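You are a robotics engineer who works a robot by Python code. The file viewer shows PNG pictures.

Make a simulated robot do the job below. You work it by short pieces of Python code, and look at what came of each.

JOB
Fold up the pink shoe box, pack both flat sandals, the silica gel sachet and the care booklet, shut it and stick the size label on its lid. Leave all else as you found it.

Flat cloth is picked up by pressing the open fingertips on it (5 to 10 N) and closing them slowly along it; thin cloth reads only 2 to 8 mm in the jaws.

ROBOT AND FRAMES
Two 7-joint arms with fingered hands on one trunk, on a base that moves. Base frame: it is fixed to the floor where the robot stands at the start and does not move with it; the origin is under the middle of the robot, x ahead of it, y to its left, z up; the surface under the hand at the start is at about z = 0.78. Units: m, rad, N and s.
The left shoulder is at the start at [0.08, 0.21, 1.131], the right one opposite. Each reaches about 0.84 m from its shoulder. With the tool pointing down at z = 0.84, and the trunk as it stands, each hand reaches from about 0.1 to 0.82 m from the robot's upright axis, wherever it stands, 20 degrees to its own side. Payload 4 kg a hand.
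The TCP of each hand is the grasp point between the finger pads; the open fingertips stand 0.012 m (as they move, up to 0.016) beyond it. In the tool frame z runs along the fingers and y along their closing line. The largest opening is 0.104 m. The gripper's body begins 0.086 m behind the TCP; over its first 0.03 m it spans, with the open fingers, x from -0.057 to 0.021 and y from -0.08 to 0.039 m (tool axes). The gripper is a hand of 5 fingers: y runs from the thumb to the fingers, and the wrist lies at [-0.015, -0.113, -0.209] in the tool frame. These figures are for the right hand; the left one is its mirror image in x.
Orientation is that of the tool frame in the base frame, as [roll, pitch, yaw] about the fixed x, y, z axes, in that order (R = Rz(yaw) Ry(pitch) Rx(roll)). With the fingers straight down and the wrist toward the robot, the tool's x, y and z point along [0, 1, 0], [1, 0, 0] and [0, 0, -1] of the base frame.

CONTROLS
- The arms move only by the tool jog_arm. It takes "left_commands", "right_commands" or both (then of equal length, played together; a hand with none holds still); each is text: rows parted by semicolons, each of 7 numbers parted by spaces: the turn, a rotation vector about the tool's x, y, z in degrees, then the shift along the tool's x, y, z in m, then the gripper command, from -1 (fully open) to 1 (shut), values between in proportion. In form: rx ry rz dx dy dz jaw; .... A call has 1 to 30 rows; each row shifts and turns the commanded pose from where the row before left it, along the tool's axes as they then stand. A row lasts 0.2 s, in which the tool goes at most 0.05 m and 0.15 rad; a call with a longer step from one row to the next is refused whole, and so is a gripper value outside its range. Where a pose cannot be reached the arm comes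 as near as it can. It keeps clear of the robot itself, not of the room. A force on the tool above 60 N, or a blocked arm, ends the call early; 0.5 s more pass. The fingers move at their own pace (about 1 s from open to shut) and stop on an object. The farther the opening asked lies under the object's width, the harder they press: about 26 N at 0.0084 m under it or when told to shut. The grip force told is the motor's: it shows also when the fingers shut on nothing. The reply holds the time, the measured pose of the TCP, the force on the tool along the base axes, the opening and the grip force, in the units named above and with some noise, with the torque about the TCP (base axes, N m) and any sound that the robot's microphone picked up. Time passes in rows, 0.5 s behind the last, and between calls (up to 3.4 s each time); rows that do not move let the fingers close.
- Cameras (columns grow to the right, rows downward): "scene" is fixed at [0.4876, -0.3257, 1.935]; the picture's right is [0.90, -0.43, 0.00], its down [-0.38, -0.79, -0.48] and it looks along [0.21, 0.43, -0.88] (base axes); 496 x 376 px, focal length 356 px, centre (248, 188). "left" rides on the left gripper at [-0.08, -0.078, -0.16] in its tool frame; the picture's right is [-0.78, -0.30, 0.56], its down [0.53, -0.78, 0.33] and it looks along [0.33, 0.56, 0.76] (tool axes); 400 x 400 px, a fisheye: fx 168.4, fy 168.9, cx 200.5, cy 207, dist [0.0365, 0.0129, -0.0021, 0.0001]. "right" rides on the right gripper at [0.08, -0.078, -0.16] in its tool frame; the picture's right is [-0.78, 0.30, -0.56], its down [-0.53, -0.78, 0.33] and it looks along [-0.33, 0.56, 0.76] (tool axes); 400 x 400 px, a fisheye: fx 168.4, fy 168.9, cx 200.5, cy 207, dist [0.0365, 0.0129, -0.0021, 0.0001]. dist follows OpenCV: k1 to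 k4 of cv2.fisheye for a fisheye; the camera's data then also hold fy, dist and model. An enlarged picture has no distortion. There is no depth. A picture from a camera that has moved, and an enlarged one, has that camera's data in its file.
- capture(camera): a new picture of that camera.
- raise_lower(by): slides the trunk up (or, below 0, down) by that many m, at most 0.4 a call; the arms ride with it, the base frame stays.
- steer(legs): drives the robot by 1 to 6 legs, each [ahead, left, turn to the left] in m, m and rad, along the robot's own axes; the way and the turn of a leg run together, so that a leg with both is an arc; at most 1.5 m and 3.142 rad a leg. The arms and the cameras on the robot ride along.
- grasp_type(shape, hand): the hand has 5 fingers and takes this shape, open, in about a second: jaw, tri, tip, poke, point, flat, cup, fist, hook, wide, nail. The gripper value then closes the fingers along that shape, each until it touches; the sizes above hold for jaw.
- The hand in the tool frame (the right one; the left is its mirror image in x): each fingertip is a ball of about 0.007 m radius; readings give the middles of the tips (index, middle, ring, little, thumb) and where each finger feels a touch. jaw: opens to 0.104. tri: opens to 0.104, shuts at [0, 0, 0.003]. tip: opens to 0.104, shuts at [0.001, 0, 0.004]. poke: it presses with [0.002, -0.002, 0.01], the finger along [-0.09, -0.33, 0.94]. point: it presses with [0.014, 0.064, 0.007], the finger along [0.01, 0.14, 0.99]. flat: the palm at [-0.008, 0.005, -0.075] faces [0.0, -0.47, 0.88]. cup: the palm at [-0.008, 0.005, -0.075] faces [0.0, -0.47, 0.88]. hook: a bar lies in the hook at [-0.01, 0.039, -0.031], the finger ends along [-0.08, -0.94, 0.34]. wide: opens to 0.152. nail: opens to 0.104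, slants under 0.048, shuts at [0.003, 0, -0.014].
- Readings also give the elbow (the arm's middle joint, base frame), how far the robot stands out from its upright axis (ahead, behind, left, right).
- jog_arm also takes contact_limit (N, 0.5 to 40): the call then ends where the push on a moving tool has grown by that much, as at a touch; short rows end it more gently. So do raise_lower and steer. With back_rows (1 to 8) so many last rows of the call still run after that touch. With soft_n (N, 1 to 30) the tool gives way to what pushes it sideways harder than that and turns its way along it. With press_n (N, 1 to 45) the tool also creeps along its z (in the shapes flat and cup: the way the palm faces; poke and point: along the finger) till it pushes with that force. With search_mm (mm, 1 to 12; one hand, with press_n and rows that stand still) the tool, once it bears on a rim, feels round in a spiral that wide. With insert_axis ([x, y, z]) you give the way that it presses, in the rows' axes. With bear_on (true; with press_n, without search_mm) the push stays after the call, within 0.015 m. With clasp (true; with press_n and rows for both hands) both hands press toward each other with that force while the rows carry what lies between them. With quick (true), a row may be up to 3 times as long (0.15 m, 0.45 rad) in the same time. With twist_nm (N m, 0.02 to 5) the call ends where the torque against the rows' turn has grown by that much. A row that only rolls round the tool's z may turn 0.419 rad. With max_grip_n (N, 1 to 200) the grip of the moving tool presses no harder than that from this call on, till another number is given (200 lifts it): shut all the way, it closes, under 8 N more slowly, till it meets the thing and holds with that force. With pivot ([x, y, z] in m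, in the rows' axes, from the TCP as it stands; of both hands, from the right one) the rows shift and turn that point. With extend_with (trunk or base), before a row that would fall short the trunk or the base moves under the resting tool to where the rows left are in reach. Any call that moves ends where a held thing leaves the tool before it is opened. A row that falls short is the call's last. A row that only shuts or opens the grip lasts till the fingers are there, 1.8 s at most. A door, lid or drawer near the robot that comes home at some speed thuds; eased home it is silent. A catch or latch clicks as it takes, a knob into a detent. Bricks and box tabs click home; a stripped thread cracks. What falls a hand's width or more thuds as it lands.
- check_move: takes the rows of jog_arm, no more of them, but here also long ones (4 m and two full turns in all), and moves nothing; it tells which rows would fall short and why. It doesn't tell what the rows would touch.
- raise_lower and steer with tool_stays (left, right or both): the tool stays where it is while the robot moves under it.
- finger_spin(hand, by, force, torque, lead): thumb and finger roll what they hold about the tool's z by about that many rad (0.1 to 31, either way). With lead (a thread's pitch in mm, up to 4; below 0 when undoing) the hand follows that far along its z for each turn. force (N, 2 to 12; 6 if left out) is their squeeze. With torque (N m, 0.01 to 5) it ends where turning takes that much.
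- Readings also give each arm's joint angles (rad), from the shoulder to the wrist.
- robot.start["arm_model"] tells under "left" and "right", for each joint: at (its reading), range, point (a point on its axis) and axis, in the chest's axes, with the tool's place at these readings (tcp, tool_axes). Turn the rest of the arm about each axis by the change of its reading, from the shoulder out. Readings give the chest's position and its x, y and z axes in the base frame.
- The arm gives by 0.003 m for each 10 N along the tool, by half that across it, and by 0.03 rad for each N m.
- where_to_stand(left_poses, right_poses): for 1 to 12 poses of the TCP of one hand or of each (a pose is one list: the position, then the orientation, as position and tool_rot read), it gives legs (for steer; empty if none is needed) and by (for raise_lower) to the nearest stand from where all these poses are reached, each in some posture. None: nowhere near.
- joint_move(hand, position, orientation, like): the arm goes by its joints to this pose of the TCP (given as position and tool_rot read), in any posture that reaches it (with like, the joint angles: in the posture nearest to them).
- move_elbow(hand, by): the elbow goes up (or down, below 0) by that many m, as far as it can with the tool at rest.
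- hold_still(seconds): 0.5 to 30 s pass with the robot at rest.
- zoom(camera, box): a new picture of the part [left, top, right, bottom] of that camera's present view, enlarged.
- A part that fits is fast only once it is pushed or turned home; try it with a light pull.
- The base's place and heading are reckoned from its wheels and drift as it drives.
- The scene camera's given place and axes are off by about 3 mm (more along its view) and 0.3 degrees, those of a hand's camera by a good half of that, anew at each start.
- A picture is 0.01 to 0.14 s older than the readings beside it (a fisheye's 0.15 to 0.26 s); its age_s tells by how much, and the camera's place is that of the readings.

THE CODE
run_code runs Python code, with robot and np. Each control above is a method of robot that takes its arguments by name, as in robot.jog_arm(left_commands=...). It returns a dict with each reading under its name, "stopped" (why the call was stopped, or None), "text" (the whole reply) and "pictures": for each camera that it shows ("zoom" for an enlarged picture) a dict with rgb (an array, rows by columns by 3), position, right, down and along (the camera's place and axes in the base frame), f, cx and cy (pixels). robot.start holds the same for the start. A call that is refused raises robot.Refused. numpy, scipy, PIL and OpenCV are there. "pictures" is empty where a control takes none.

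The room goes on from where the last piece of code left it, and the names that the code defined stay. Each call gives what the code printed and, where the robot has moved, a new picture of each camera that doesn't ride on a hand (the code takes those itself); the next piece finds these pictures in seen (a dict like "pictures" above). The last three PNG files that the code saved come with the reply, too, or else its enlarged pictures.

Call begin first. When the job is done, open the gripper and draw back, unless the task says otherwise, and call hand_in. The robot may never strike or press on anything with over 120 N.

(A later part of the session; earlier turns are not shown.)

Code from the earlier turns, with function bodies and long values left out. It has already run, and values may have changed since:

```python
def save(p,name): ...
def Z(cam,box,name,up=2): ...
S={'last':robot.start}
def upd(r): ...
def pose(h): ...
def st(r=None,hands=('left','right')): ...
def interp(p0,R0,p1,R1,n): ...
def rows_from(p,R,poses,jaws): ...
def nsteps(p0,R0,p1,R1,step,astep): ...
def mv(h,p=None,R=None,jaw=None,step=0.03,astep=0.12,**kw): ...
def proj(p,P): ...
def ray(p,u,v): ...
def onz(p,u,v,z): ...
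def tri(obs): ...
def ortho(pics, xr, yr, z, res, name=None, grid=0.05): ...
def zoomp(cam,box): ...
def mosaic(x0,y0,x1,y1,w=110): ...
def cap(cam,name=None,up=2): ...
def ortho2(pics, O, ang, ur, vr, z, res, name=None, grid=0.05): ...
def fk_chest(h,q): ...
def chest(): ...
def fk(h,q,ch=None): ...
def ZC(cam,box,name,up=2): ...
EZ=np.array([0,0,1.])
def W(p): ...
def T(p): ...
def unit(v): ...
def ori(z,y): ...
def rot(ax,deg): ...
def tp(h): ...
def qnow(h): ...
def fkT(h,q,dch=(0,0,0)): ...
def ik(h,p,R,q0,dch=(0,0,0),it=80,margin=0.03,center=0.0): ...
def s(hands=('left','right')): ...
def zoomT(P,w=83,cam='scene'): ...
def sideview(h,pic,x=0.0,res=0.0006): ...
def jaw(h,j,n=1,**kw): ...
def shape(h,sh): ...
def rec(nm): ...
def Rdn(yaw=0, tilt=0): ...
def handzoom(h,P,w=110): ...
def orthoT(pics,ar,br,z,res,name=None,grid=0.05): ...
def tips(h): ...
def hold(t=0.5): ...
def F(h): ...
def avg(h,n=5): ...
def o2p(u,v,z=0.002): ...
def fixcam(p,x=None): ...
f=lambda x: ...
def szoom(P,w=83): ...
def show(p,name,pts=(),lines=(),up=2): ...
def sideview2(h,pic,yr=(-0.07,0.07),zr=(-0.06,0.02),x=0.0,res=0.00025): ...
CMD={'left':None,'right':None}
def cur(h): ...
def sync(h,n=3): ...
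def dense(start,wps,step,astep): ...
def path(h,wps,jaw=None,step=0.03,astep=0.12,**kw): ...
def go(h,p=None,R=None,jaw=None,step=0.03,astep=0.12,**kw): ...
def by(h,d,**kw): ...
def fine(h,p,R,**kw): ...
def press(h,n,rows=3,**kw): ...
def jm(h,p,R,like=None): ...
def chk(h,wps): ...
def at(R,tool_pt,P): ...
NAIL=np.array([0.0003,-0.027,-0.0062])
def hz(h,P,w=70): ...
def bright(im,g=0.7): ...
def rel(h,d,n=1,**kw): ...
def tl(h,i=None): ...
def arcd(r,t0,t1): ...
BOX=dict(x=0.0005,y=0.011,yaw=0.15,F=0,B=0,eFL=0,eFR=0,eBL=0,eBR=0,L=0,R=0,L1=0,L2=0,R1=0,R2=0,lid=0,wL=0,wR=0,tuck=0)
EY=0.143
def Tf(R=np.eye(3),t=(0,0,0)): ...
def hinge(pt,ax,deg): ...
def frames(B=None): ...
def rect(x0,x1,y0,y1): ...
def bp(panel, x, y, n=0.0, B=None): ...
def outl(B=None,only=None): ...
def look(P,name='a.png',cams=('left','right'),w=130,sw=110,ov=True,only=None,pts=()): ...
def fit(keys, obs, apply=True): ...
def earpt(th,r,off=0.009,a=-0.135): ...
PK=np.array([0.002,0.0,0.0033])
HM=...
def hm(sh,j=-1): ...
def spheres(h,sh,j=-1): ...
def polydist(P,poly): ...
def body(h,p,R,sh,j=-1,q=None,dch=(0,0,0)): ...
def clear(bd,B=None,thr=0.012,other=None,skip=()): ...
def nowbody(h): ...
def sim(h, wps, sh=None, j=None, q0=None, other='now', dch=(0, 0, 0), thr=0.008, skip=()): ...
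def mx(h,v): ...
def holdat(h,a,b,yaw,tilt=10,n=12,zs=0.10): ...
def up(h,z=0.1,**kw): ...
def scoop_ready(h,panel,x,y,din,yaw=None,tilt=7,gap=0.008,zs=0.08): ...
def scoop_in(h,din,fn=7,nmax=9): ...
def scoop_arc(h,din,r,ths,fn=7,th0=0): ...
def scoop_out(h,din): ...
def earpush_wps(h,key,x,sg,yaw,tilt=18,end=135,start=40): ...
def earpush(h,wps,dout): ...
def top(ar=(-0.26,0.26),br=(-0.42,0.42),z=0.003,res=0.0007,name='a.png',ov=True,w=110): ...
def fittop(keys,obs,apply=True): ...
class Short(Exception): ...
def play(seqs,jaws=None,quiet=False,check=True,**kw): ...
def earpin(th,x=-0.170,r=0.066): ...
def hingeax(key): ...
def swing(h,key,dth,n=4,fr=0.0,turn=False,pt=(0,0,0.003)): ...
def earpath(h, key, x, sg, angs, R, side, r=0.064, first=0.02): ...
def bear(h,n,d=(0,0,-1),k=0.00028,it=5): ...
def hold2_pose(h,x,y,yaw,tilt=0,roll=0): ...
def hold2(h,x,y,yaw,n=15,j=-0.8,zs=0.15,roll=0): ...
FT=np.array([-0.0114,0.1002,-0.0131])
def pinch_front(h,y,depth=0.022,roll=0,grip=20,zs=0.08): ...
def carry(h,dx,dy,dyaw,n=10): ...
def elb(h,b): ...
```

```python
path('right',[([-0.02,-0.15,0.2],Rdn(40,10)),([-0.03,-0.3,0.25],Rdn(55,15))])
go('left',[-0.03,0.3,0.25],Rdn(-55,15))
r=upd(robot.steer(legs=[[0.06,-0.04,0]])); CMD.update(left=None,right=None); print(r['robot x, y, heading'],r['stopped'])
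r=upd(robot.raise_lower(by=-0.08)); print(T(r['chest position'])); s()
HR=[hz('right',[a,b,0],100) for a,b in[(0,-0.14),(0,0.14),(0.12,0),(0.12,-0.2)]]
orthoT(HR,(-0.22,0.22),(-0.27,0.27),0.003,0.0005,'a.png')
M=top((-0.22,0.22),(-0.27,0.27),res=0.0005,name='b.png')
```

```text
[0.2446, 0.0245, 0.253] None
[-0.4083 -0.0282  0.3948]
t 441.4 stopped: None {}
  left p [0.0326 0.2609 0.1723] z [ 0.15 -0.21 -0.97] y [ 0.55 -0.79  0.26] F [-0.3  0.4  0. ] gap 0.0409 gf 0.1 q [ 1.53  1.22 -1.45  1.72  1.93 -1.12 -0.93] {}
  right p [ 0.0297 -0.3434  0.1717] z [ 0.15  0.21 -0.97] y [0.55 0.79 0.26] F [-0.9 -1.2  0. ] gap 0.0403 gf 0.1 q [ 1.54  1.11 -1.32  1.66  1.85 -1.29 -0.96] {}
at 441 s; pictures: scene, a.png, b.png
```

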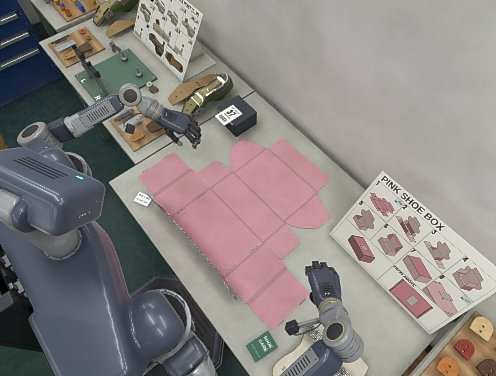

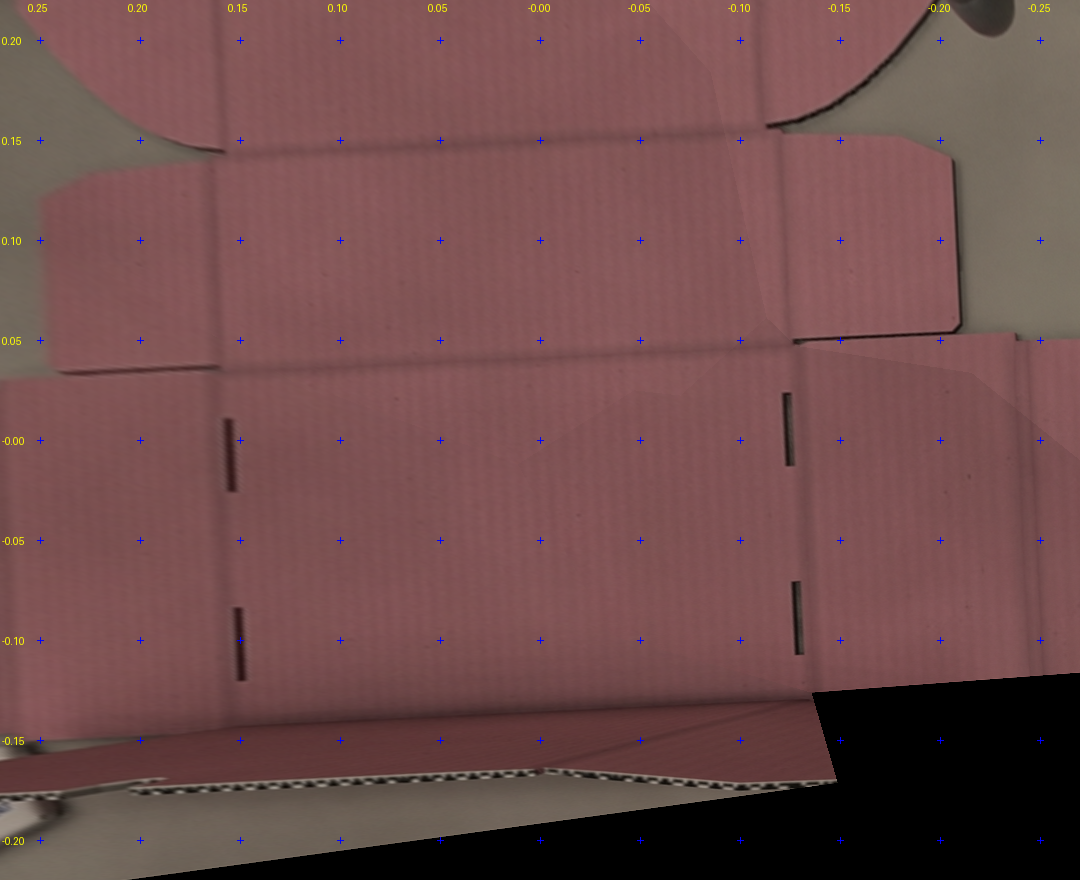

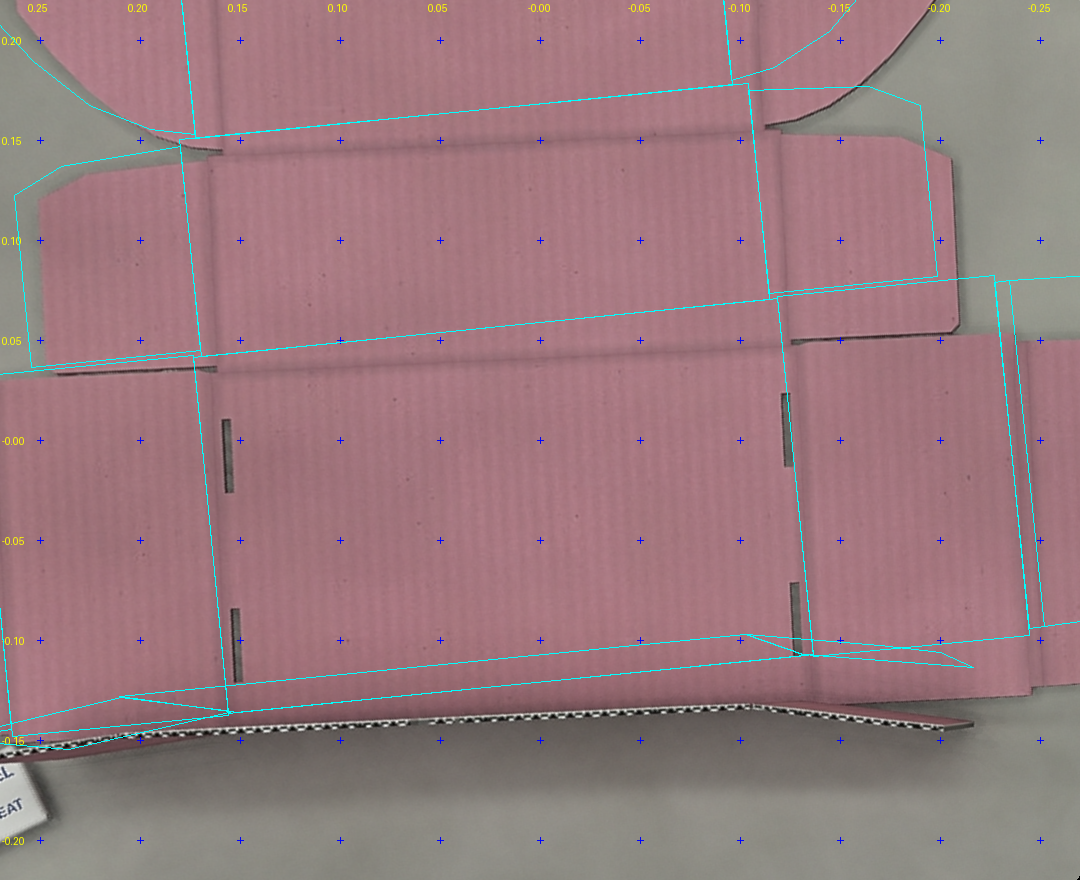

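```python
fittop(['x','y','yaw','F'],[('base',0.066,0.14,227,419),('base',0.029,0.14,231,492),('base',-0.029,0.14,236,608),('base',-0.066,0.14,239,682),('base',0.066,-0.14,786,393),('base',0.029,-0.14,790,466),('base',-0.029,-0.14,795,582),('base',-0.066,-0.14,798,655),('F',-0.197,-0.143,752,706)])
yb=BOX['yaw']
RR=Rdn(80,7); print('scoop'); sim('right',[(at(RR,NAIL,bp('eBR',0.14,-0.228,0,dict(BOX,eBR=t))),RR,{'eBR':t}) for t in(0,45)],'nail',0.1,other=None)
for dz in(0,-0.08):
  for yaw in(90,80):
    print('wedge',dz,yaw); RF=Rdn(yaw+yb,25)
    w=[(at(RF,FT,bp('B',0.165,y)*[1,1,0]+[0,0,0.008]),RF,{'eBR':e,'B':b}) for y,e,b in[(-0.25,12,0),(-0.16,25,5),(-0.12,15,14)]]
    q=sim('right',w,'flat',other=None,dch=(0,0,dz),thr=0.012)
```

```text
{'x': -0.0486, 'y': 0.0135, 'yaw': 2.7199, 'F': 82.8355} resid [ 0. -0. -0.  0.  0.  0.  1.  0.  0. -1. -0. -0.  0. -0.  1.  1. -2.  0.]
scoop
[ 0.107 -0.181 -0.001] {'eBR': 0} q [ 0.8  0.9 -1.3  1.2  1.6 -1.2 -1.3]  ['eBR/thumbT -0', 'table/thumbT 1']
[ 0.106 -0.156  0.059] {'eBR': 45} q [ 0.8  1.  -1.3  1.3  1.6 -1.2 -1.1]  ['eBR/thumbT -0']
wedge 0 90
[ 0.121 -0.314 -0.046] {'eBR': 12, 'B': 0} q [ 0.5  1.1 -1.   0.1  1.9 -1.7 -2.3] UNREACH 0.009 0.05 ['sandals/cam 4', 'table/middleT 1']
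[ 0.116 -0.224 -0.046] {'eBR': 25, 'B': 5} q [ 0.5  0.9 -0.9  0.3  1.8 -1.6 -2.1]  ['B/middleT 9', 'eBR/indexT -4', 'wR/littleT 4', 'table/middleT 1']
[ 0.115 -0.184 -0.046] {'eBR': 15, 'B': 14} q [ 0.5  0.9 -0.9  0.5  1.8 -1.5 -2. ]  ['B/indexT -8', 'lid/ringT 6', 'eBR/palm -13', 'wR/littleM -0', 'table/middleT 1']
wedge 0 80
[ 0.106 -0.312 -0.046] {'eBR': 12, 'B': 0} q [ 0.7  0.9 -1.1  0.3  1.9 -1.6 -2.1]  ['sandals/cam 4', 'table/middleT 1']
[ 0.102 -0.222 -0.046] {'eBR': 25, 'B': 5} q [ 0.8  0.8 -1.   0.7  1.8 -1.4 -1.8]  ['B/middleT 9', 'eBR/indexT -6', 'R/thumbT 11', 'table/middleT 1']
[ 0.1   -0.182 -0.046] {'eBR': 15, 'B': 14} q [ 0.7  0.7 -1.   0.8  1.7 -1.4 -1.8]  ['B/indexT -8', 'lid/ringT 9', 'eBR/ringP -10', 'R/thumbT 11', 'wR/littleT 7', 'table/middleT 1']
wedge -0.08 90
[ 0.121 -0.314 -0.046] {'eBR': 12, 'B': 0} q [ 0.7  1.1 -1.1  0.3  2.  -1.8 -2. ]  ['sandals/cam 4', 'table/middleT 1']
[ 0.116 -0.224 -0.046] {'eBR': 25, 'B': 5} q [ 0.7  1.  -1.1  0.7  1.9 -1.6 -1.8]  ['B/middleT 9', 'eBR/indexT -4', 'wR/littleT 4', 'table/middleT 1']
[ 0.115 -0.184 -0.046] {'eBR': 15, 'B': 14} q [ 0.7  0.9 -1.1  0.8  1.9 -1.5 -1.7]  ['B/indexT -8', 'lid/ringT 6', 'eBR/palm -13', 'wR/littleM -0', 'table/middleT 1']
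wedge -0.08 80
[ 0.106 -0.312 -0.046] {'eBR': 12, 'B': 0} q [ 0.9  1.  -1.1  0.7  1.9 -1.6 -1.8]  ['sandals/cam 4', 'table/middleT 1']
[ 0.102 -0.222 -0.046] {'eBR': 25, 'B': 5} q [ 0.9  0.8 -1.1  1.   1.8 -1.4 -1.6]  ['B/middleT 9', 'eBR/indexT -6', 'R/thumbT 11', 'sandals/upper 8', 'table/middleT 1']
[ 0.1   -0.182 -0.046] {'eBR': 15, 'B': 14} q [ 0.9  0.8 -1.1  1.1  1.8 -1.4 -1.5]  ['B/indexT -8', 'lid/ringT 9', 'eBR/ringP -10', 'R/thumbT 11', 'wR/littleT 7', 'sandals/upper -2', 'table/middleT 1']
at 441 s; pictures: none, as the robot has not moved
```

```python
ey=frames()['base'][:3,1]; ex=frames()['base'][:3,0]
P=bp('base',0.066,0.03); RL=Rdn(-50,10)
sim('left',[(at(RL,mx('left',PK),P+[0,0,0.15]),RL),(at(RL,mx('left',PK),P+[0,0,0.009]),RL)],'poke')
holdat('left',P[0],P[1],-50,10,n=20,zs=0.14)
go('right',[0.08,-0.22,0.13],Rdn(82,7))
scoop_ready('right','eBR',0.135,-0.228,ey,yaw=82)
ok=scoop_in('right',ey,fn=6.5)
if ok: scoop_arc('right',ey,0.085,[4,10,20,30,40,48],fn=6)
BOX['eBR']=48; look(bp('B',0.14,-0.17),cams=('right','left'),w=110);
```

```text
[0.017 0.048 0.155]  q [ 1.   1.2 -1.6  2.1  1.1 -1.   0.2]  []
[0.017 0.048 0.014]  q [ 1.2  0.8 -1.9  1.9  0.9 -0.7 -0.1]  ['base/indexT 1', 'table/indexT 4']
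left tcp [0.0175 0.0491 0.0116] tip [0.015  0.0474 0.0092] F [ 1.   0.2 18.6] touch [[-0.0045, 0.0028, 0.0097], None, None, None, None]
right tcp [ 0.1018 -0.1878 -0.0027] tip [ 0.0967 -0.2205  0.0089] F [-0.8 -0.1  3.5] touch [None, None, None, None, [-0.0026, -0.0342, -0.0067]]
in 3 right tcp [ 0.1022 -0.1821 -0.0027] tip [ 0.097  -0.2153  0.0076] F [ 0.3 -8.2  3.8] touch [None, None, None, None, [0.004, -0.0287, -0.0068]]
4 Frad 6.8 Ftan -1.1 tip [ 0.0957 -0.2136  0.0134] [0.0072, -0.0279, -0.0069]
10 Frad 9.1 Ftan -1.3 tip [ 0.0974 -0.2146  0.0221] [0.006, -0.0255, -0.0081]
20 Frad 4.4 Ftan -0.4 tip [ 0.0956 -0.2082  0.0383] [0.0079, -0.026, -0.0078]
30 Frad 5.9 Ftan -1.1 tip [ 0.0962 -0.2016  0.051 ] [0.0069, -0.027, -0.0067]
40 Frad 5.6 Ftan -1.1 tip [ 0.0943 -0.1934  0.0626] [0.0014, -0.0272, -0.0077]
48 Frad 7.1 Ftan -1.9 tip [ 0.0949 -0.1852  0.0721] [-0.0021, -0.0259, -0.0055]
at 469 s; pictures: scene, a.png
```

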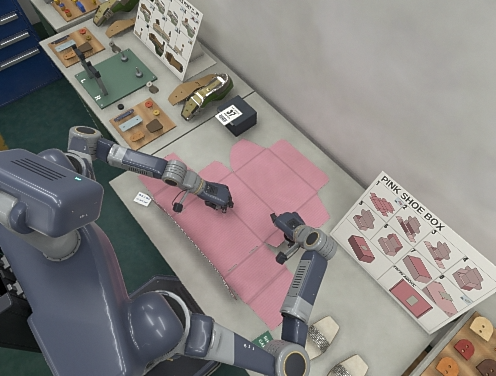

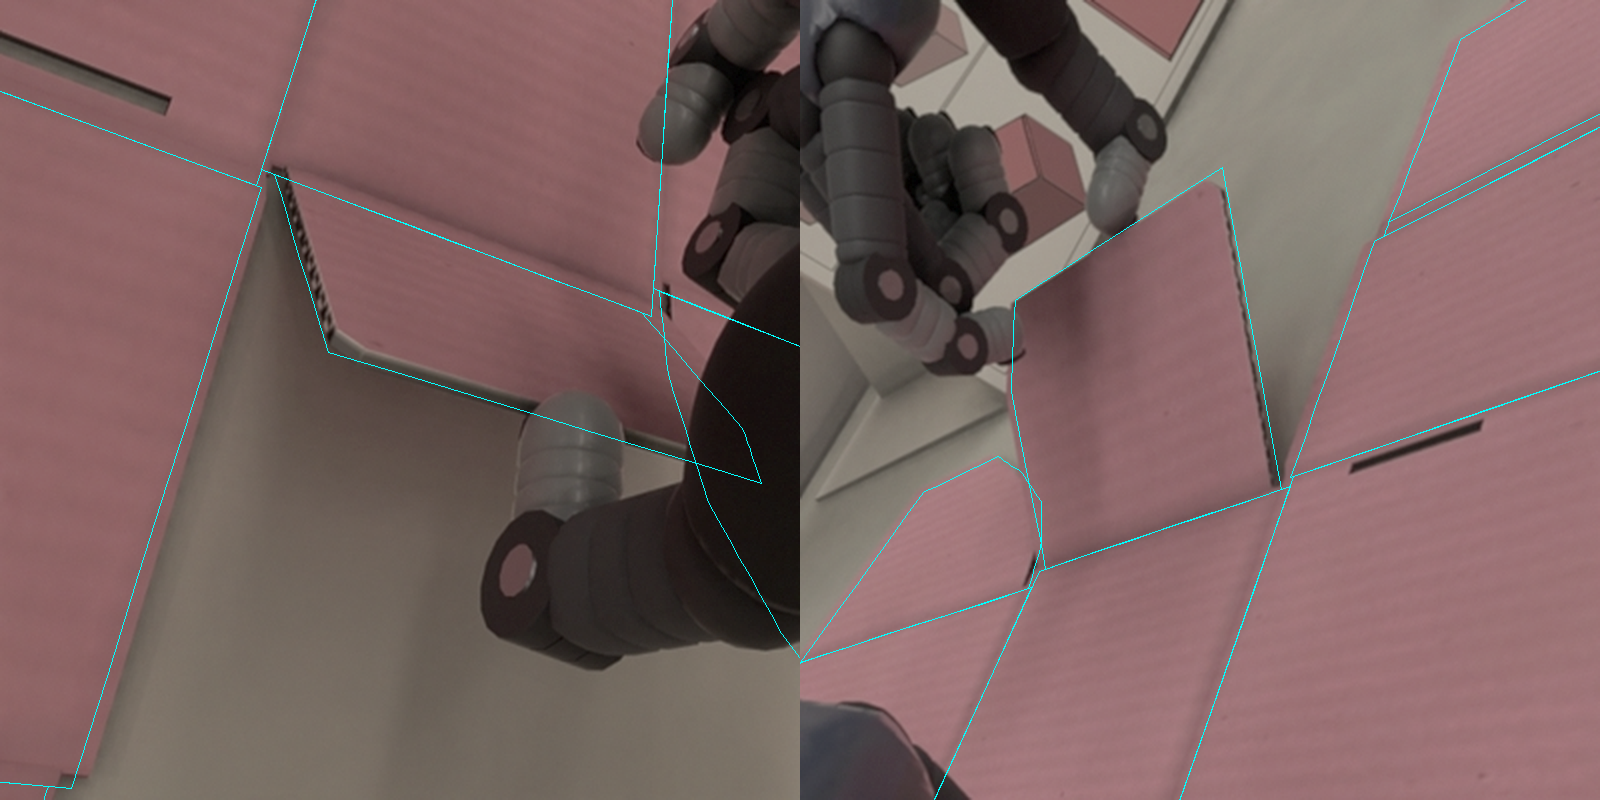

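```python
scoop_out('right',ey); up('right',0.05)
r=upd(robot.raise_lower(by=-0.04,tool_stays='both')); CMD.update(left=None,right=None); s()
shape('right','flat'); RF=Rdn(82+yb,22)
P0=at(RF,FT,bp('B',0.163,-0.255)*[1,1,0]+[0,0,0.016])
sim('right',[(P0+[0,0,0.08],RF,{'eBR':20}),(P0,RF)],'flat',thr=0.02)
go('right',P0+[0,0,0.08],RF); fine('right',P0,RF,step=0.015); s(['right']); print(tips('right'),T(S['last']['right_elbow']))
BOX['eBR']=20; look(bp('B',0.14,-0.2),cams=('right','left'),w=110);
```

```text
t 473.7 stopped: None {}
  left p [0.0167 0.05   0.0118] z [ 0.12 -0.15 -0.98] y [ 0.63 -0.76  0.19] F [-4.3  3.9 20.5] gap 0.0 gf 0.0 q [ 1.12  1.06 -1.92  1.94  0.9  -0.63  0.1 ] {'left_touch': [[-0.0048, 0.0058, 0.0108], None, None, None, None]}
  right p [ 0.1006 -0.2021  0.1347] z [ 0.02  0.12 -0.99] y [0.14 0.98 0.12] F [ 0.  -0.2 -0.1] gap 0.0462 gf 0.0 q [ 0.9   1.26 -1.29  1.37  1.86 -1.37 -1.03] {}
[ 0.107 -0.32   0.046] {'eBR': 20} q [ 0.9  1.1 -1.2  0.8  2.  -1.6 -1.7]  []
[ 0.107 -0.32  -0.034]  q [ 0.8  1.  -1.1  0.6  1.9 -1.6 -1.9]  ['table/middleT 9']
t 479.5 stopped: None {}
  right p [ 0.1097 -0.3222 -0.0339] z [ 0.03  0.38 -0.93] y [0.09 0.92 0.38] F [ 0.7 -0.3  0. ] gap 0.096 gf 0.2 q [ 0.85  1.02 -1.24  0.57  2.   -1.59 -1.92] {}
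[[ 0.1054 -0.2419  0.0248]
 [ 0.1298 -0.2319  0.0232]
 [ 0.1502 -0.2446  0.0262]
 [ 0.17   -0.2719  0.028 ]
 [ 0.0715 -0.2837  0.031 ]] [-0.1761 -0.4388  0.1878]
at 480 s; pictures: scene, a.png
```

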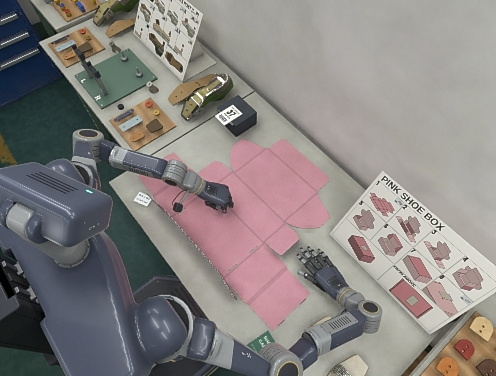

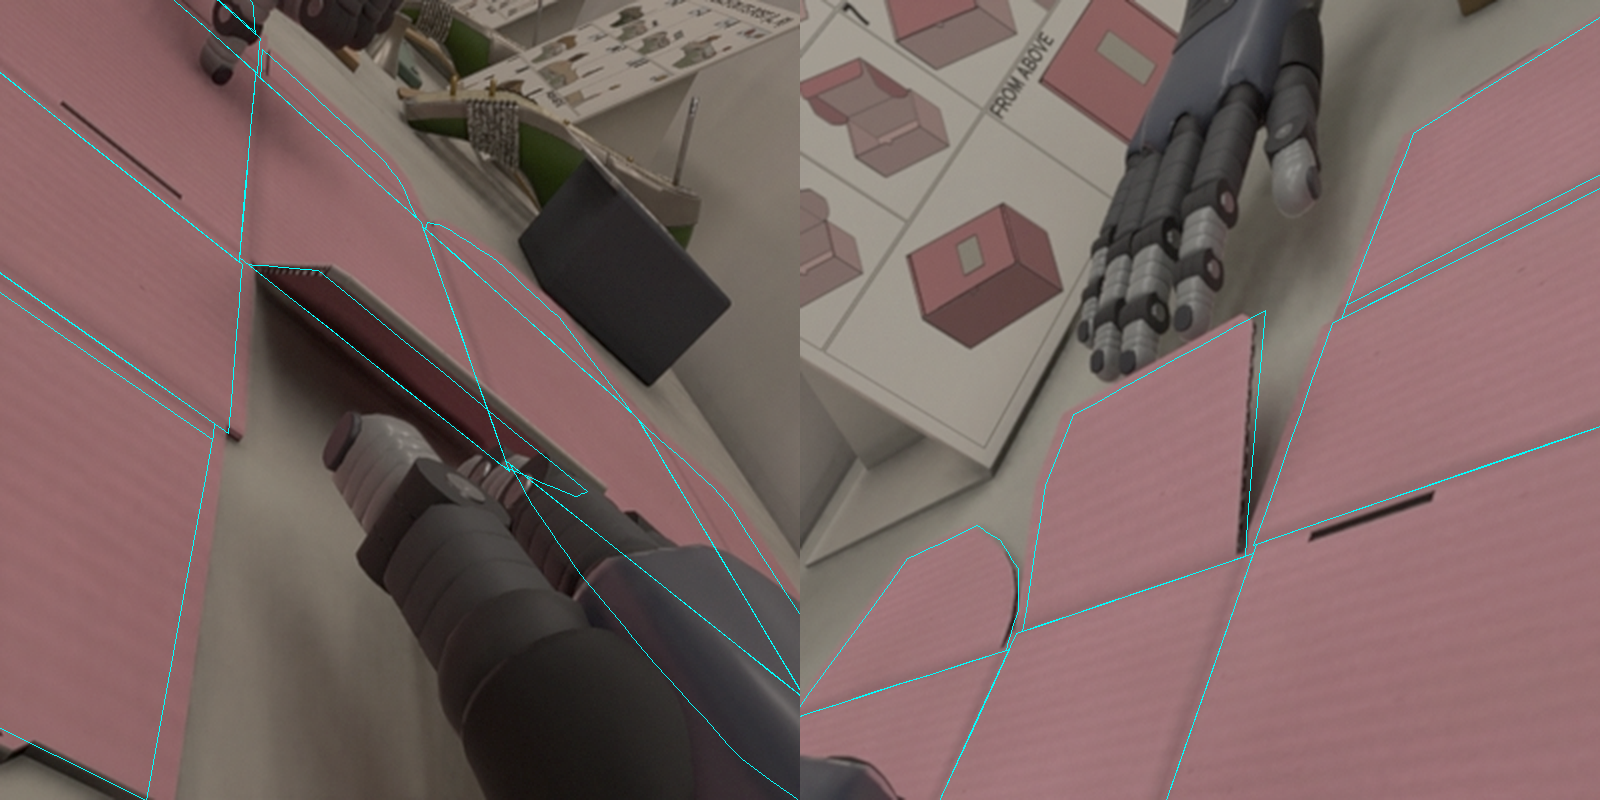

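```python
ft=np.array(S['last']['right_fingertips']); print(ft)
old=np.array(HM['flat']); d=ft-old[:,2]; HM['flat']=old+d[:,None,:]*np.array([0.4,0.75,1.0])[None,:,None]; FT=ft[1].copy()
def ftip(y,z,x=0.164): return bp('base',x,y)*[1,1,0]+[0,0,z]
for y,z in[(-0.24,0.016),(-0.215,0.0105),(-0.195,0.0095),(-0.18,0.0095),(-0.165,0.0095),(-0.15,0.0095)]:
    go('right',at(RF,FT,ftip(y,z)),RF,step=0.004); hold(0.5); print(y,tips('right')[1],F('right').round(1),F('left').round(1),[t is not None for t in S['last'].get('right_touch',[])])
    if np.linalg.norm(F('right'))>7: break
look(bp('B',0.14,-0.17),cams=('right','left'),w=110);
```

```text
[[ 0.0119  0.0958 -0.0242]
 [-0.0115  0.1065 -0.0183]
 [-0.0329  0.0977 -0.0252]
 [-0.0551  0.0749 -0.0365]
 [ 0.0419  0.0567 -0.0468]]
-0.24 [ 0.1274 -0.2201  0.0149] [-0.1 -0.2  0.4] [-4.4  4.6 21.1] []
-0.215 [ 0.1271 -0.1951  0.0106] [ 0.1 -0.2 -0.1] [-3.7  3.9 22.2] []
-0.195 [ 0.1269 -0.1748  0.0083] [ 0.6 -0.6 -0.2] [-4.   3.8 20.9] []
-0.18 [ 0.124  -0.1596  0.01  ] [ 0.6 -0.1 -1.1] [-4.5  3.6 21.3] []
-0.165 [ 0.1264 -0.1467  0.0065] [ 0.  -1.1 -1.6] [-3.7  3.7 21. ] [False, True, False, False, False]
  !! right off by [ 0.0028 -0.0058 -0.0023] 0.012 F [ 0.8 -7.7 -1.9]
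-0.15 [ 0.1255 -0.1357  0.0104] [ 0.8 -8.2 -2.9] [-3.1  5.7 20.8] [False, True, False, False, False]
at 491 s; pictures: scene, a.png
```

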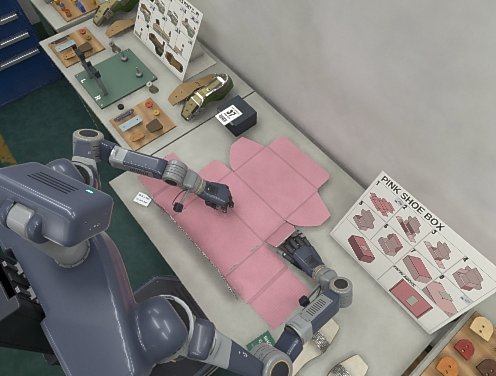

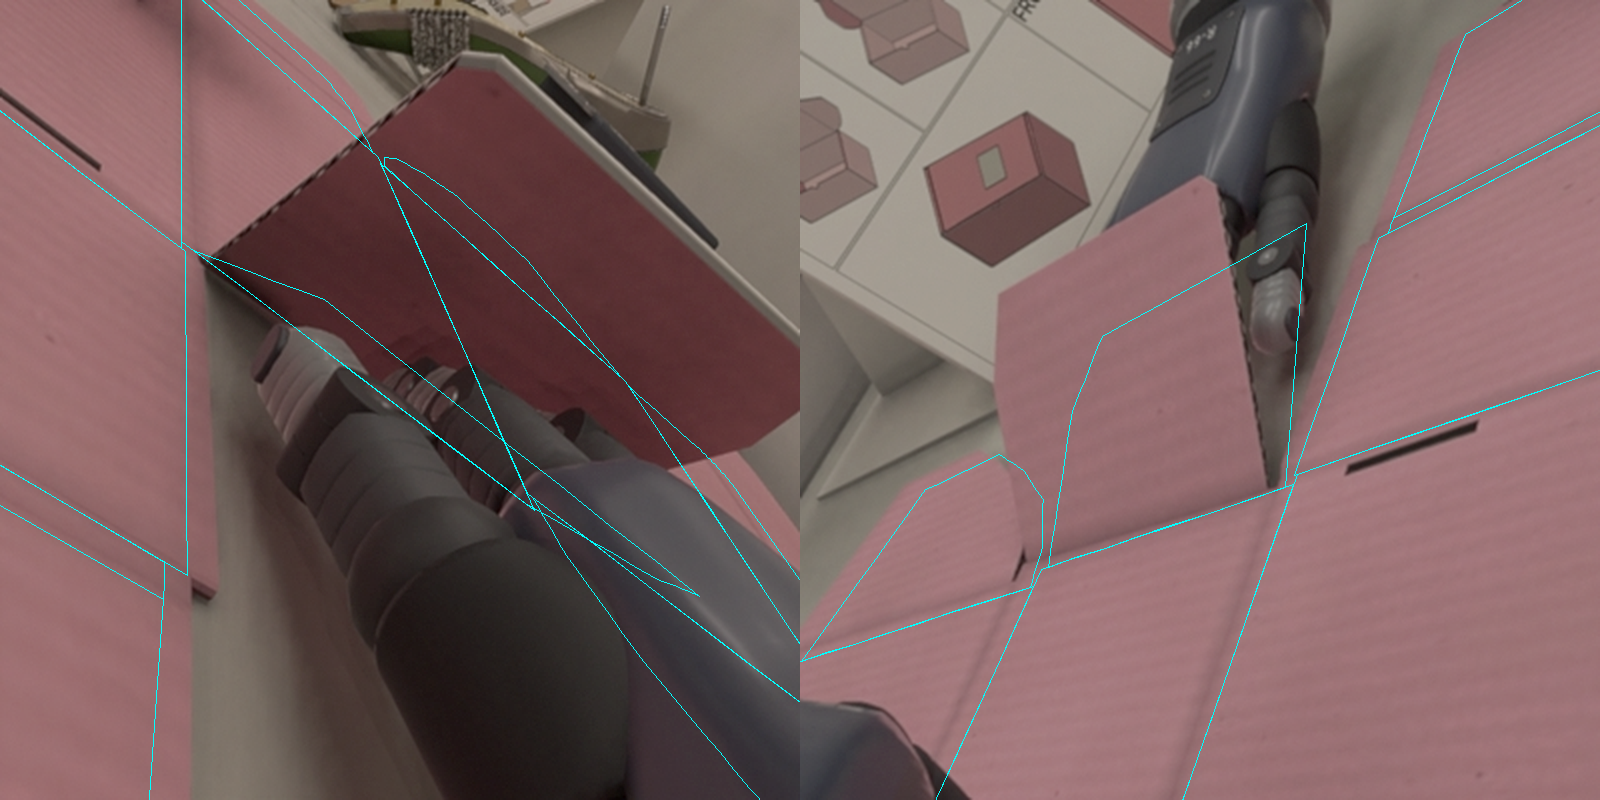

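```python
rel('right',-ey*0.003+EZ*0.003,3); hold(0.5); print(F('right').round(1),tips('right')[1],S['last'].get('right_touch'))
fit(['x','y','yaw'],[('right','R',0.0905,-0.256,212,596),('left','base',0.066,-0.14,1347,469),('left','base',0.029,-0.14,1477,426),('left','R',0.0905,-0.256,1375,242)])
BOX.update(eBR=50,B=3)
o,ax=hingeax('B'); p0,R0=tp('right'); c0=p0+R0@FT
def liftpose(d,k=0.45,yawadd=10,pit=0):
    Q=rot(ax,d); c=o+Q@(c0-o); R=rot(EZ,yawadd*min(1,d/30))@rot(ax,k*d)@R0; return c-R@FT,R
sim('right',[(*liftpose(d),{'B':3+d}) for d in(0,15,30,45,60,75)],'flat',thr=0.012)
sim('right',[(*liftpose(d,0.7,12),{'B':3+d}) for d in(0,15,30,45,60,75)],'flat',thr=0.012)
```

```text
[ 1.9 -1.9 -2.6] [ 0.1253 -0.135   0.0127] [None, [-0.006, 0.1117, -0.0247], None, None, None]
{'x': np.float64(-0.0405), 'y': np.float64(0.0137), 'yaw': np.float64(1.694)} resid [-2.  1.  1.  1.  1.  2. -5. -2.]
[ 0.105 -0.224 -0.047] {'B': 3} q [ 0.8  0.9 -1.2  0.9  1.9 -1.4 -1.7]  ['B/middleT 2', 'eBR/middleT -4', 'R/thumbT 12', 'table/middleT 3']
[ 0.115 -0.225 -0.031] {'B': 18} q [ 0.8  0.9 -1.2  0.9  1.9 -1.4 -1.8]  ['B/middleT 2', 'eBR/middleT -4', 'wR/littleT 7']
[ 0.121 -0.224 -0.016] {'B': 33} q [ 0.8  0.9 -1.1  0.9  1.9 -1.5 -2. ]  ['B/middleT 2', 'eBR/middleT -4', 'wR/littleT 6']
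[ 0.115 -0.223 -0.003] {'B': 48} q [ 0.9  0.8 -1.1  1.   1.8 -1.5 -2. ]  ['B/middleT 2', 'eBR/middleT -4']
[ 0.105 -0.222  0.007] {'B': 63} q [ 1.   0.8 -1.1  1.1  1.8 -1.5 -2.1]  ['B/middleT 2', 'eBR/middleT -4']
[ 0.094 -0.221  0.014] {'B': 78} q [ 1.1  0.7 -1.1  1.2  1.8 -1.5 -2.1]  ['B/middleT 2', 'eBR/indexT -5']
[ 0.105 -0.224 -0.047] {'B': 3} q [ 0.8  0.9 -1.2  0.9  1.9 -1.4 -1.7]  ['B/middleT 2', 'eBR/middleT -4', 'R/thumbT 12', 'table/middleT 3']
[ 0.121 -0.225 -0.032] {'B': 18} q [ 0.8  0.9 -1.1  0.8  1.9 -1.4 -1.9]  ['B/middleT 2', 'eBR/middleT -4', 'wR/littleT 7']
[ 0.132 -0.222 -0.016] {'B': 33} q [ 0.8  0.9 -1.1  0.8  1.9 -1.5 -2.1]  ['B/middleT 2', 'eBR/middleT -4', 'wR/littleT 3']
[ 0.13  -0.22  -0.002] {'B': 48} q [ 0.9  0.8 -1.   1.   1.8 -1.5 -2.2]  ['B/middleT 2', 'eBR/middleT -4', 'wR/littleT 6']
[ 0.124 -0.218  0.011] {'B': 63} q [ 0.9  0.7 -1.   1.1  1.8 -1.5 -2.4]  ['B/middleT 2', 'eBR/middleT -4', 'wR/littleT 11']
[ 0.115 -0.216  0.021] {'B': 78} q [ 1.   0.6 -0.9  1.2  1.8 -1.5 -2.5]  ['B/middleT 2', 'eBR/middleT -4', 'R2/cam 6', 'table/cam -5']
at 492 s; pictures: scene
```

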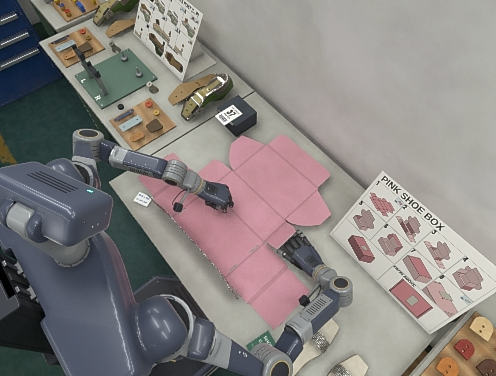

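```python
look(bp('B',0.1,-0.1),'b.png',cams=('scene',),sw=110)
BOX.update(x=-0.046,yaw=2.3); o,ax=hingeax('B'); ey=frames()['base'][:3,1]
sync('right'); p0,R0=cur('right'); c0=p0+R0@FT; dy=0.001
for d in(4,8,13,19,26):
    P,R=liftpose(d); go('right',P+ey*dy,R,step=0.003,astep=0.02); hold(0.5); f=F('right')
    print(d,'dy %.4f'%dy,tips('right')[1],f.round(1),[t is not None for t in S['last'].get('right_touch',[])])
    dy+=np.clip((3.5+f@ey)*0.0006,-0.0015,0.002)
BOX['B']=28; look(bp('B',0.16,-0.12),cams=('right','left'),w=130);
```

```text
4 dy 0.0010 [ 0.124  -0.1378  0.0117] [ 1.  -3.7 -4.3] [False, True, False, False, False]
8 dy 0.0009 [ 0.122  -0.136   0.0197] [ 1.1 -4.2 -4.9] [False, True, False, False, False]
13 dy 0.0004 [ 0.1203 -0.1352  0.0249] [ 1.  -6.2 -5.3] [False, True, False, False, False]
19 dy -0.0011 [ 0.1137 -0.135   0.0476] [ 0.1 -0.8  0.5] [False, True, False, False, False]
26 dy 0.0005 [ 0.1124 -0.1356  0.0444] [ 0.6 -1.3 -0.1] [False, True, False, False, False]
at 503 s; pictures: scene, b.png, a.png
```

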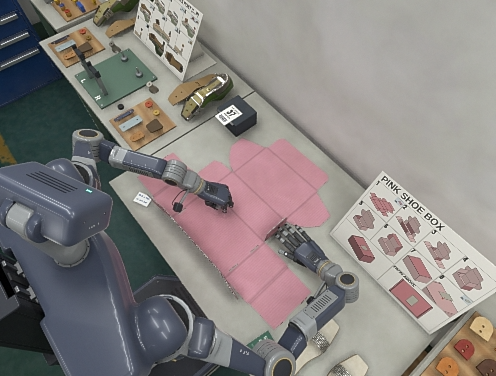

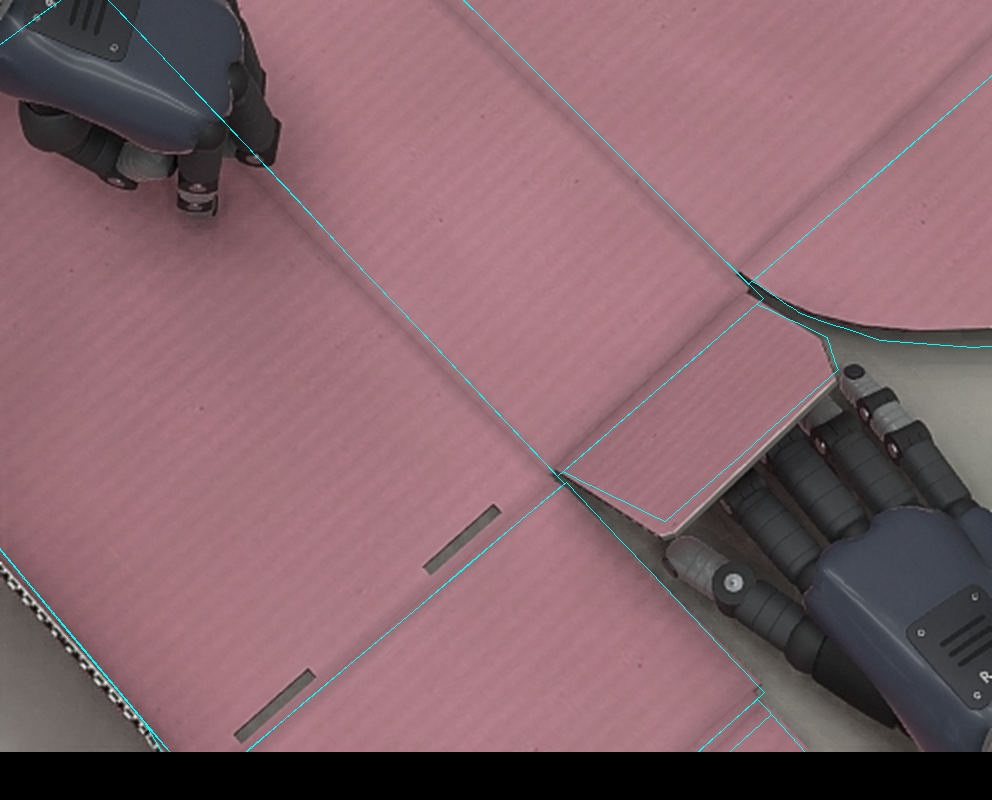

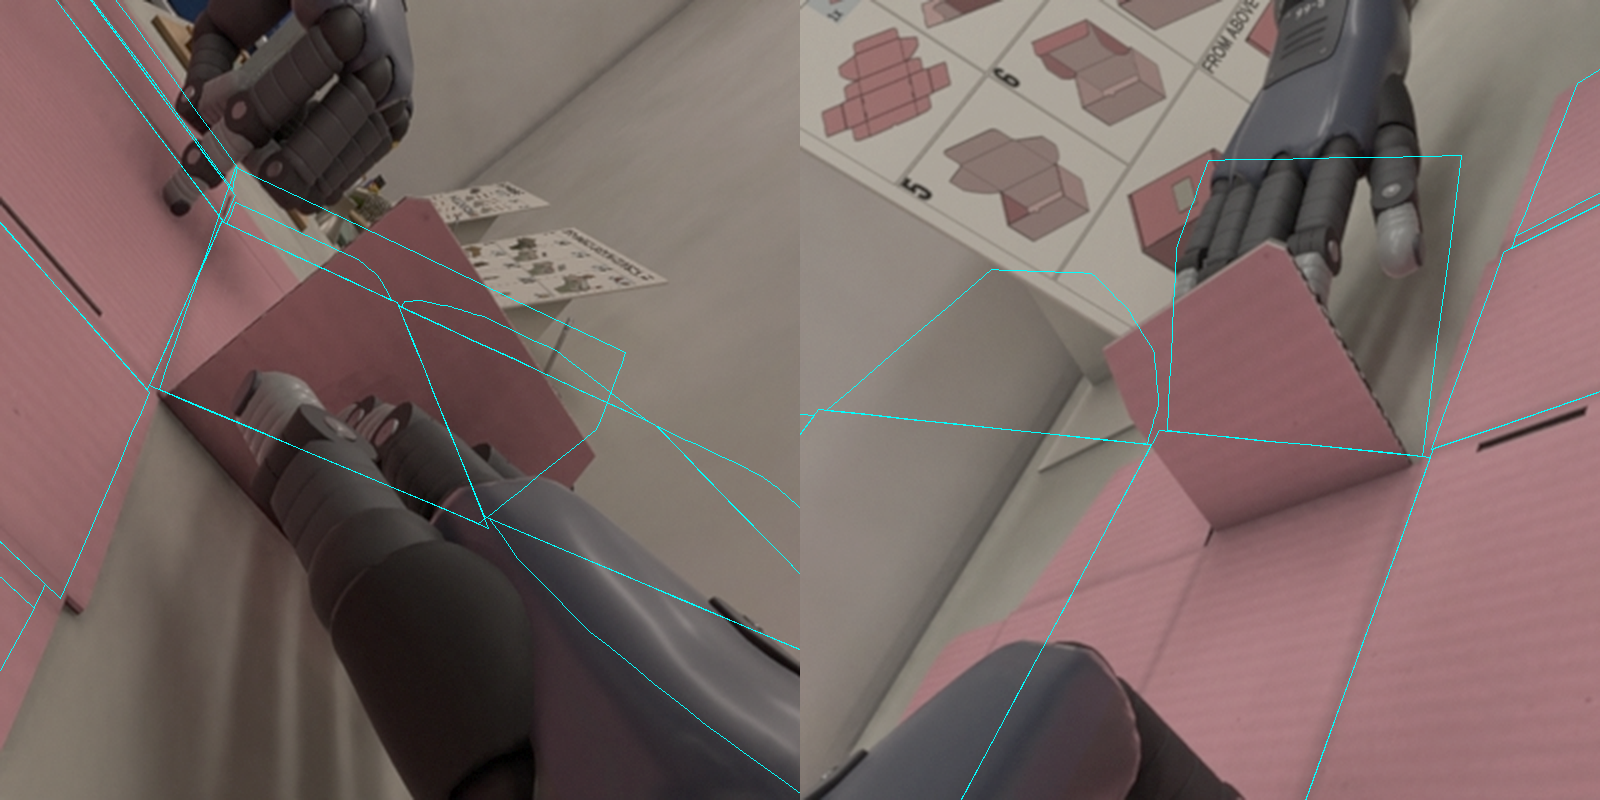

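```python
BOX.update(B=0,eBR=90)
p,R=cur('right'); c=p+R@FT
hp=bp('B',0.155,-EY)
w=[]
for phi,r_ in[(95,0.055),(110,0.064),(128,0.066)]:
    t=np.radians(phi); cc=hp-ey*r_*np.cos(t)+EZ*r_*np.sin(t)-ey*0.0087*np.sin(t)-EZ*0.0087*np.cos(t); Rr=Rdn(85,15); w.append((cc-Rr@FT,Rr,{'eBR':phi}))
sim('right',w,'flat')
path('right',[x[:2] for x in w],step=0.008); print(F('right').round(1))
path('right',[(w[-1][0]-ey*0.015+[0,0,0.03],Rr),(w[-1][0]-ey*0.09+[0,0,0.06],Rr)],step=0.015)
go('right',[0.05,-0.2,0.2],Rdn(75,5)); shape('right','tip')
look(bp('B',0.12,-0.1),cams=('right','scene'),w=150,sw=130);
```

```text
[ 0.095 -0.224  0.012] {'eBR': 95} q [ 0.9  1.  -1.3  1.1  1.8 -1.4 -1.4]  ['eBR/middleT 0']
[ 0.094 -0.206  0.019] {'eBR': 110} q [ 0.9  0.9 -1.2  1.2  1.8 -1.4 -1.4]  ['eBR/middleT 0']
[ 0.093 -0.186  0.014] {'eBR': 128} q [ 0.9  0.9 -1.2  1.2  1.7 -1.3 -1.4]  ['eBR/middleT 0']
[ 0.2 -1.2  0.6]
at 512 s; pictures: scene, a.png
```

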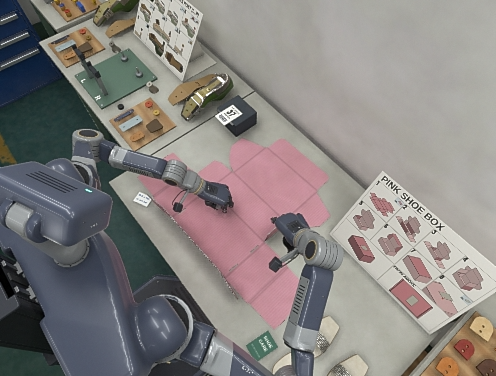

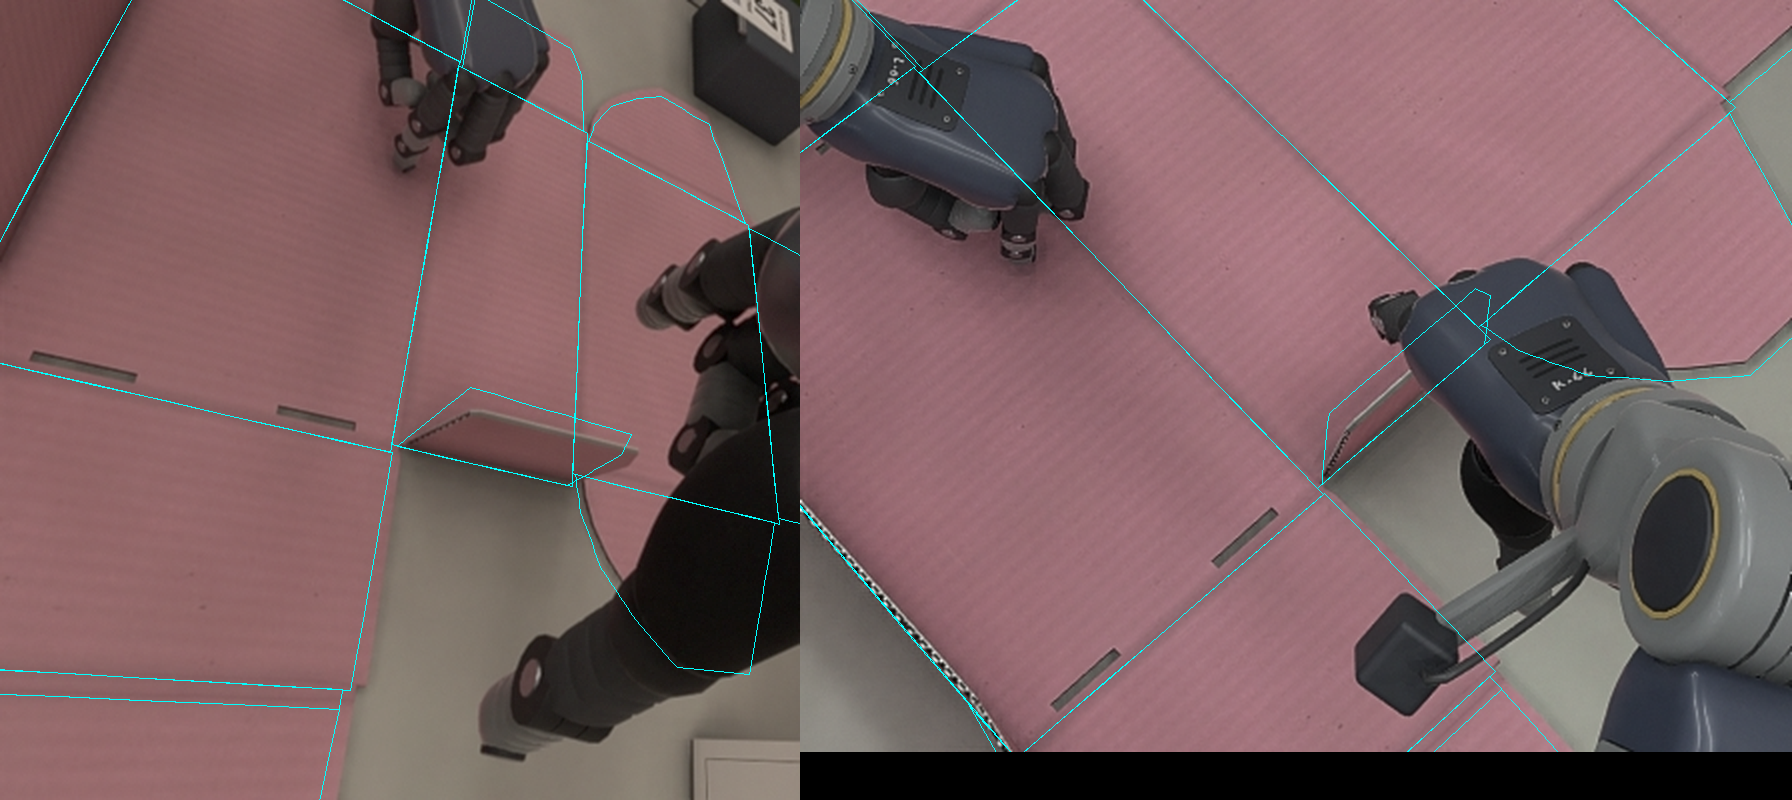

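```python
fit(['x','y','yaw','eBR'],[('scene','base',0.066,-0.14,1276,511),('scene','base',0.029,-0.14,1215,565),('scene','base',-0.029,-0.14,1118,652),('scene','base',-0.066,-0.14,1053,709),('scene','R',0.0905,-0.256,1500,662),('scene','lid',0.3725,-0.135,1727,100),('scene','eBR',0.0925,-0.228,1348,428),('right','eBR',0.0925,-0.228,473,411),('right','base',0.066,-0.14,355,426),('right','base',-0.066,-0.14,31,356)])
P=bp('base',0.005,0.0); RL=Rdn(-70,10); PL=at(RL,mx('left',PK),P+[0,0,0.009])
ql=sim('left',[(PL+[0,0,0.03],RL),(PL,RL),(PL,RL,{'B':92})],'poke',thr=0.025); lb=body('left',PL,RL,'poke',-1,ql)
def earpinB(th,x=0.168,r=0.068): return bp('eBR',x,-EY-r,0,dict(BOX,B=th,eBR=88))
RR=Rdn(80,0)
w=[(earpinB(th)+[0,0,0.003],RR,{'B':th}) for th in(0,30,60,90)]
sim('right',w,'tip',0.95,other=lb,thr=0.02)
```

```text
{'x': np.float64(-0.0458), 'y': np.float64(0.0139), 'yaw': np.float64(3.22), 'eBR': np.float64(82.0692)} resid [-0.  0.  0.  0. -1. -0.  0. -1. -0.  0.  2. -3.  2. -2. -0. -0. -3.  1. -2. -1.]
[-0.039  0.015  0.044]  q [ 1.   1.2 -1.9  2.   1.3 -0.7 -0.3]  []
[-0.039  0.015  0.014]  q [ 1.1  1.1 -1.9  2.   1.2 -0.7 -0.3]  ['base/indexT 1', 'table/indexT 4']
[-0.039  0.015  0.014] {'B': 92} q [ 1.1  1.  -1.9  2.   1.2 -0.7 -0.4]  ['base/indexT 1', 'B/palm 20', 'lid/palm 20', 'table/indexT 4']
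[ 0.13  -0.122  0.072] {'B': 0} q [ 0.6  1.2 -1.3  1.3  1.6 -1.2 -0.9]  ['eBR/thumbT -8']
[ 0.086 -0.124  0.103] {'B': 30} q [ 0.7  1.2 -1.3  1.5  1.6 -1.3 -0.7]  ['eBR/thumbT -8']
[ 0.032 -0.127  0.106] {'B': 60} q [ 0.9  1.2 -1.4  1.7  1.6 -1.3 -0.6]  ['eBR/thumbT -7']
[-0.016 -0.13   0.083] {'B': 90} q [ 1.   1.1 -1.5  1.9  1.5 -1.2 -0.6]  ['lid/palm 5', 'eBR/thumbT -7', 'wR/palm 5']
at 512 s; pictures: none, as the robot has not moved
```

```python
up('left',0.03); holdat('left',P[0],P[1],-70,10,n=22,zs=0.02)
Pp=bp('eBR',0.168,-EY-0.066,0,dict(BOX,eBR=85))+[0,0,0.003]
go('right',Pp+[0,0,0.07],RR,jaw=0.3); fine('right',Pp,RR,step=0.015)
jaw('right',1,max_grip_n=14); hold(0.5); s(['right'])
swing('right','B',44,11,fr=0); print(F('left').round(1))
BOX.update(B=44,eBR=86); look(bp('B',0.14,-0.05),cams=('right','scene'),w=170,sw=160);
```

```text
!! left off by [ 0.0008 -0.0022 -0.009 ] 0.021 F [-0.3 -1.1  0. ]
left tcp [-0.0398  0.0169  0.0124] tip [-0.0419  0.0155  0.0096] F [ 0.5 -0.9 21.6] touch [[-0.0049, 0.0029, 0.0107], None, None, None, None]
t 529.5 stopped: None {}
  right p [ 0.1283 -0.1254  0.0691] z [ 0.  0. -1.] y [0.18 0.98 0.  ] F [ 0.5 -0.8 -0.3] gap 0.0 gf 13.7 q [ 0.64  1.23 -1.39  1.27  1.67 -1.2  -0.88] {'right_touch': [[0.0005, -0.0011, 0.0043], None, None, None, [0.0012, -0.004, 0.002]]}
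ang 44 r 0.100 Frad -0.9 M 0.16 Fax -1.4 
ang 48 r 0.101 Frad -0.2 M 0.36 Fax -1.5 
ang 51 r 0.099 Frad -0.5 M 0.38 Fax 0.0 
ang 56 r 0.101 Frad 0.5 M 0.52 Fax -0.8 
ang 59 r 0.101 Frad -1.9 M 0.52 Fax -0.7 
ang 63 r 0.101 Frad -0.9 M 0.51 Fax -1.0 
ang 67 r 0.101 Frad -0.4 M 0.56 Fax -0.8 
ang 71 r 0.100 Frad -1.8 M 0.65 Fax -1.2 
ang 75 r 0.099 Frad -2.0 M 0.54 Fax -0.3 
ang 78 r 0.099 Frad -1.2 M 0.55 Fax -1.3 
ang 82 r 0.099 Frad -3.0 M 0.61 Fax -0.6 
[-2.3 -0.6 22.9]
at 540 s; pictures: scene, a.png
```

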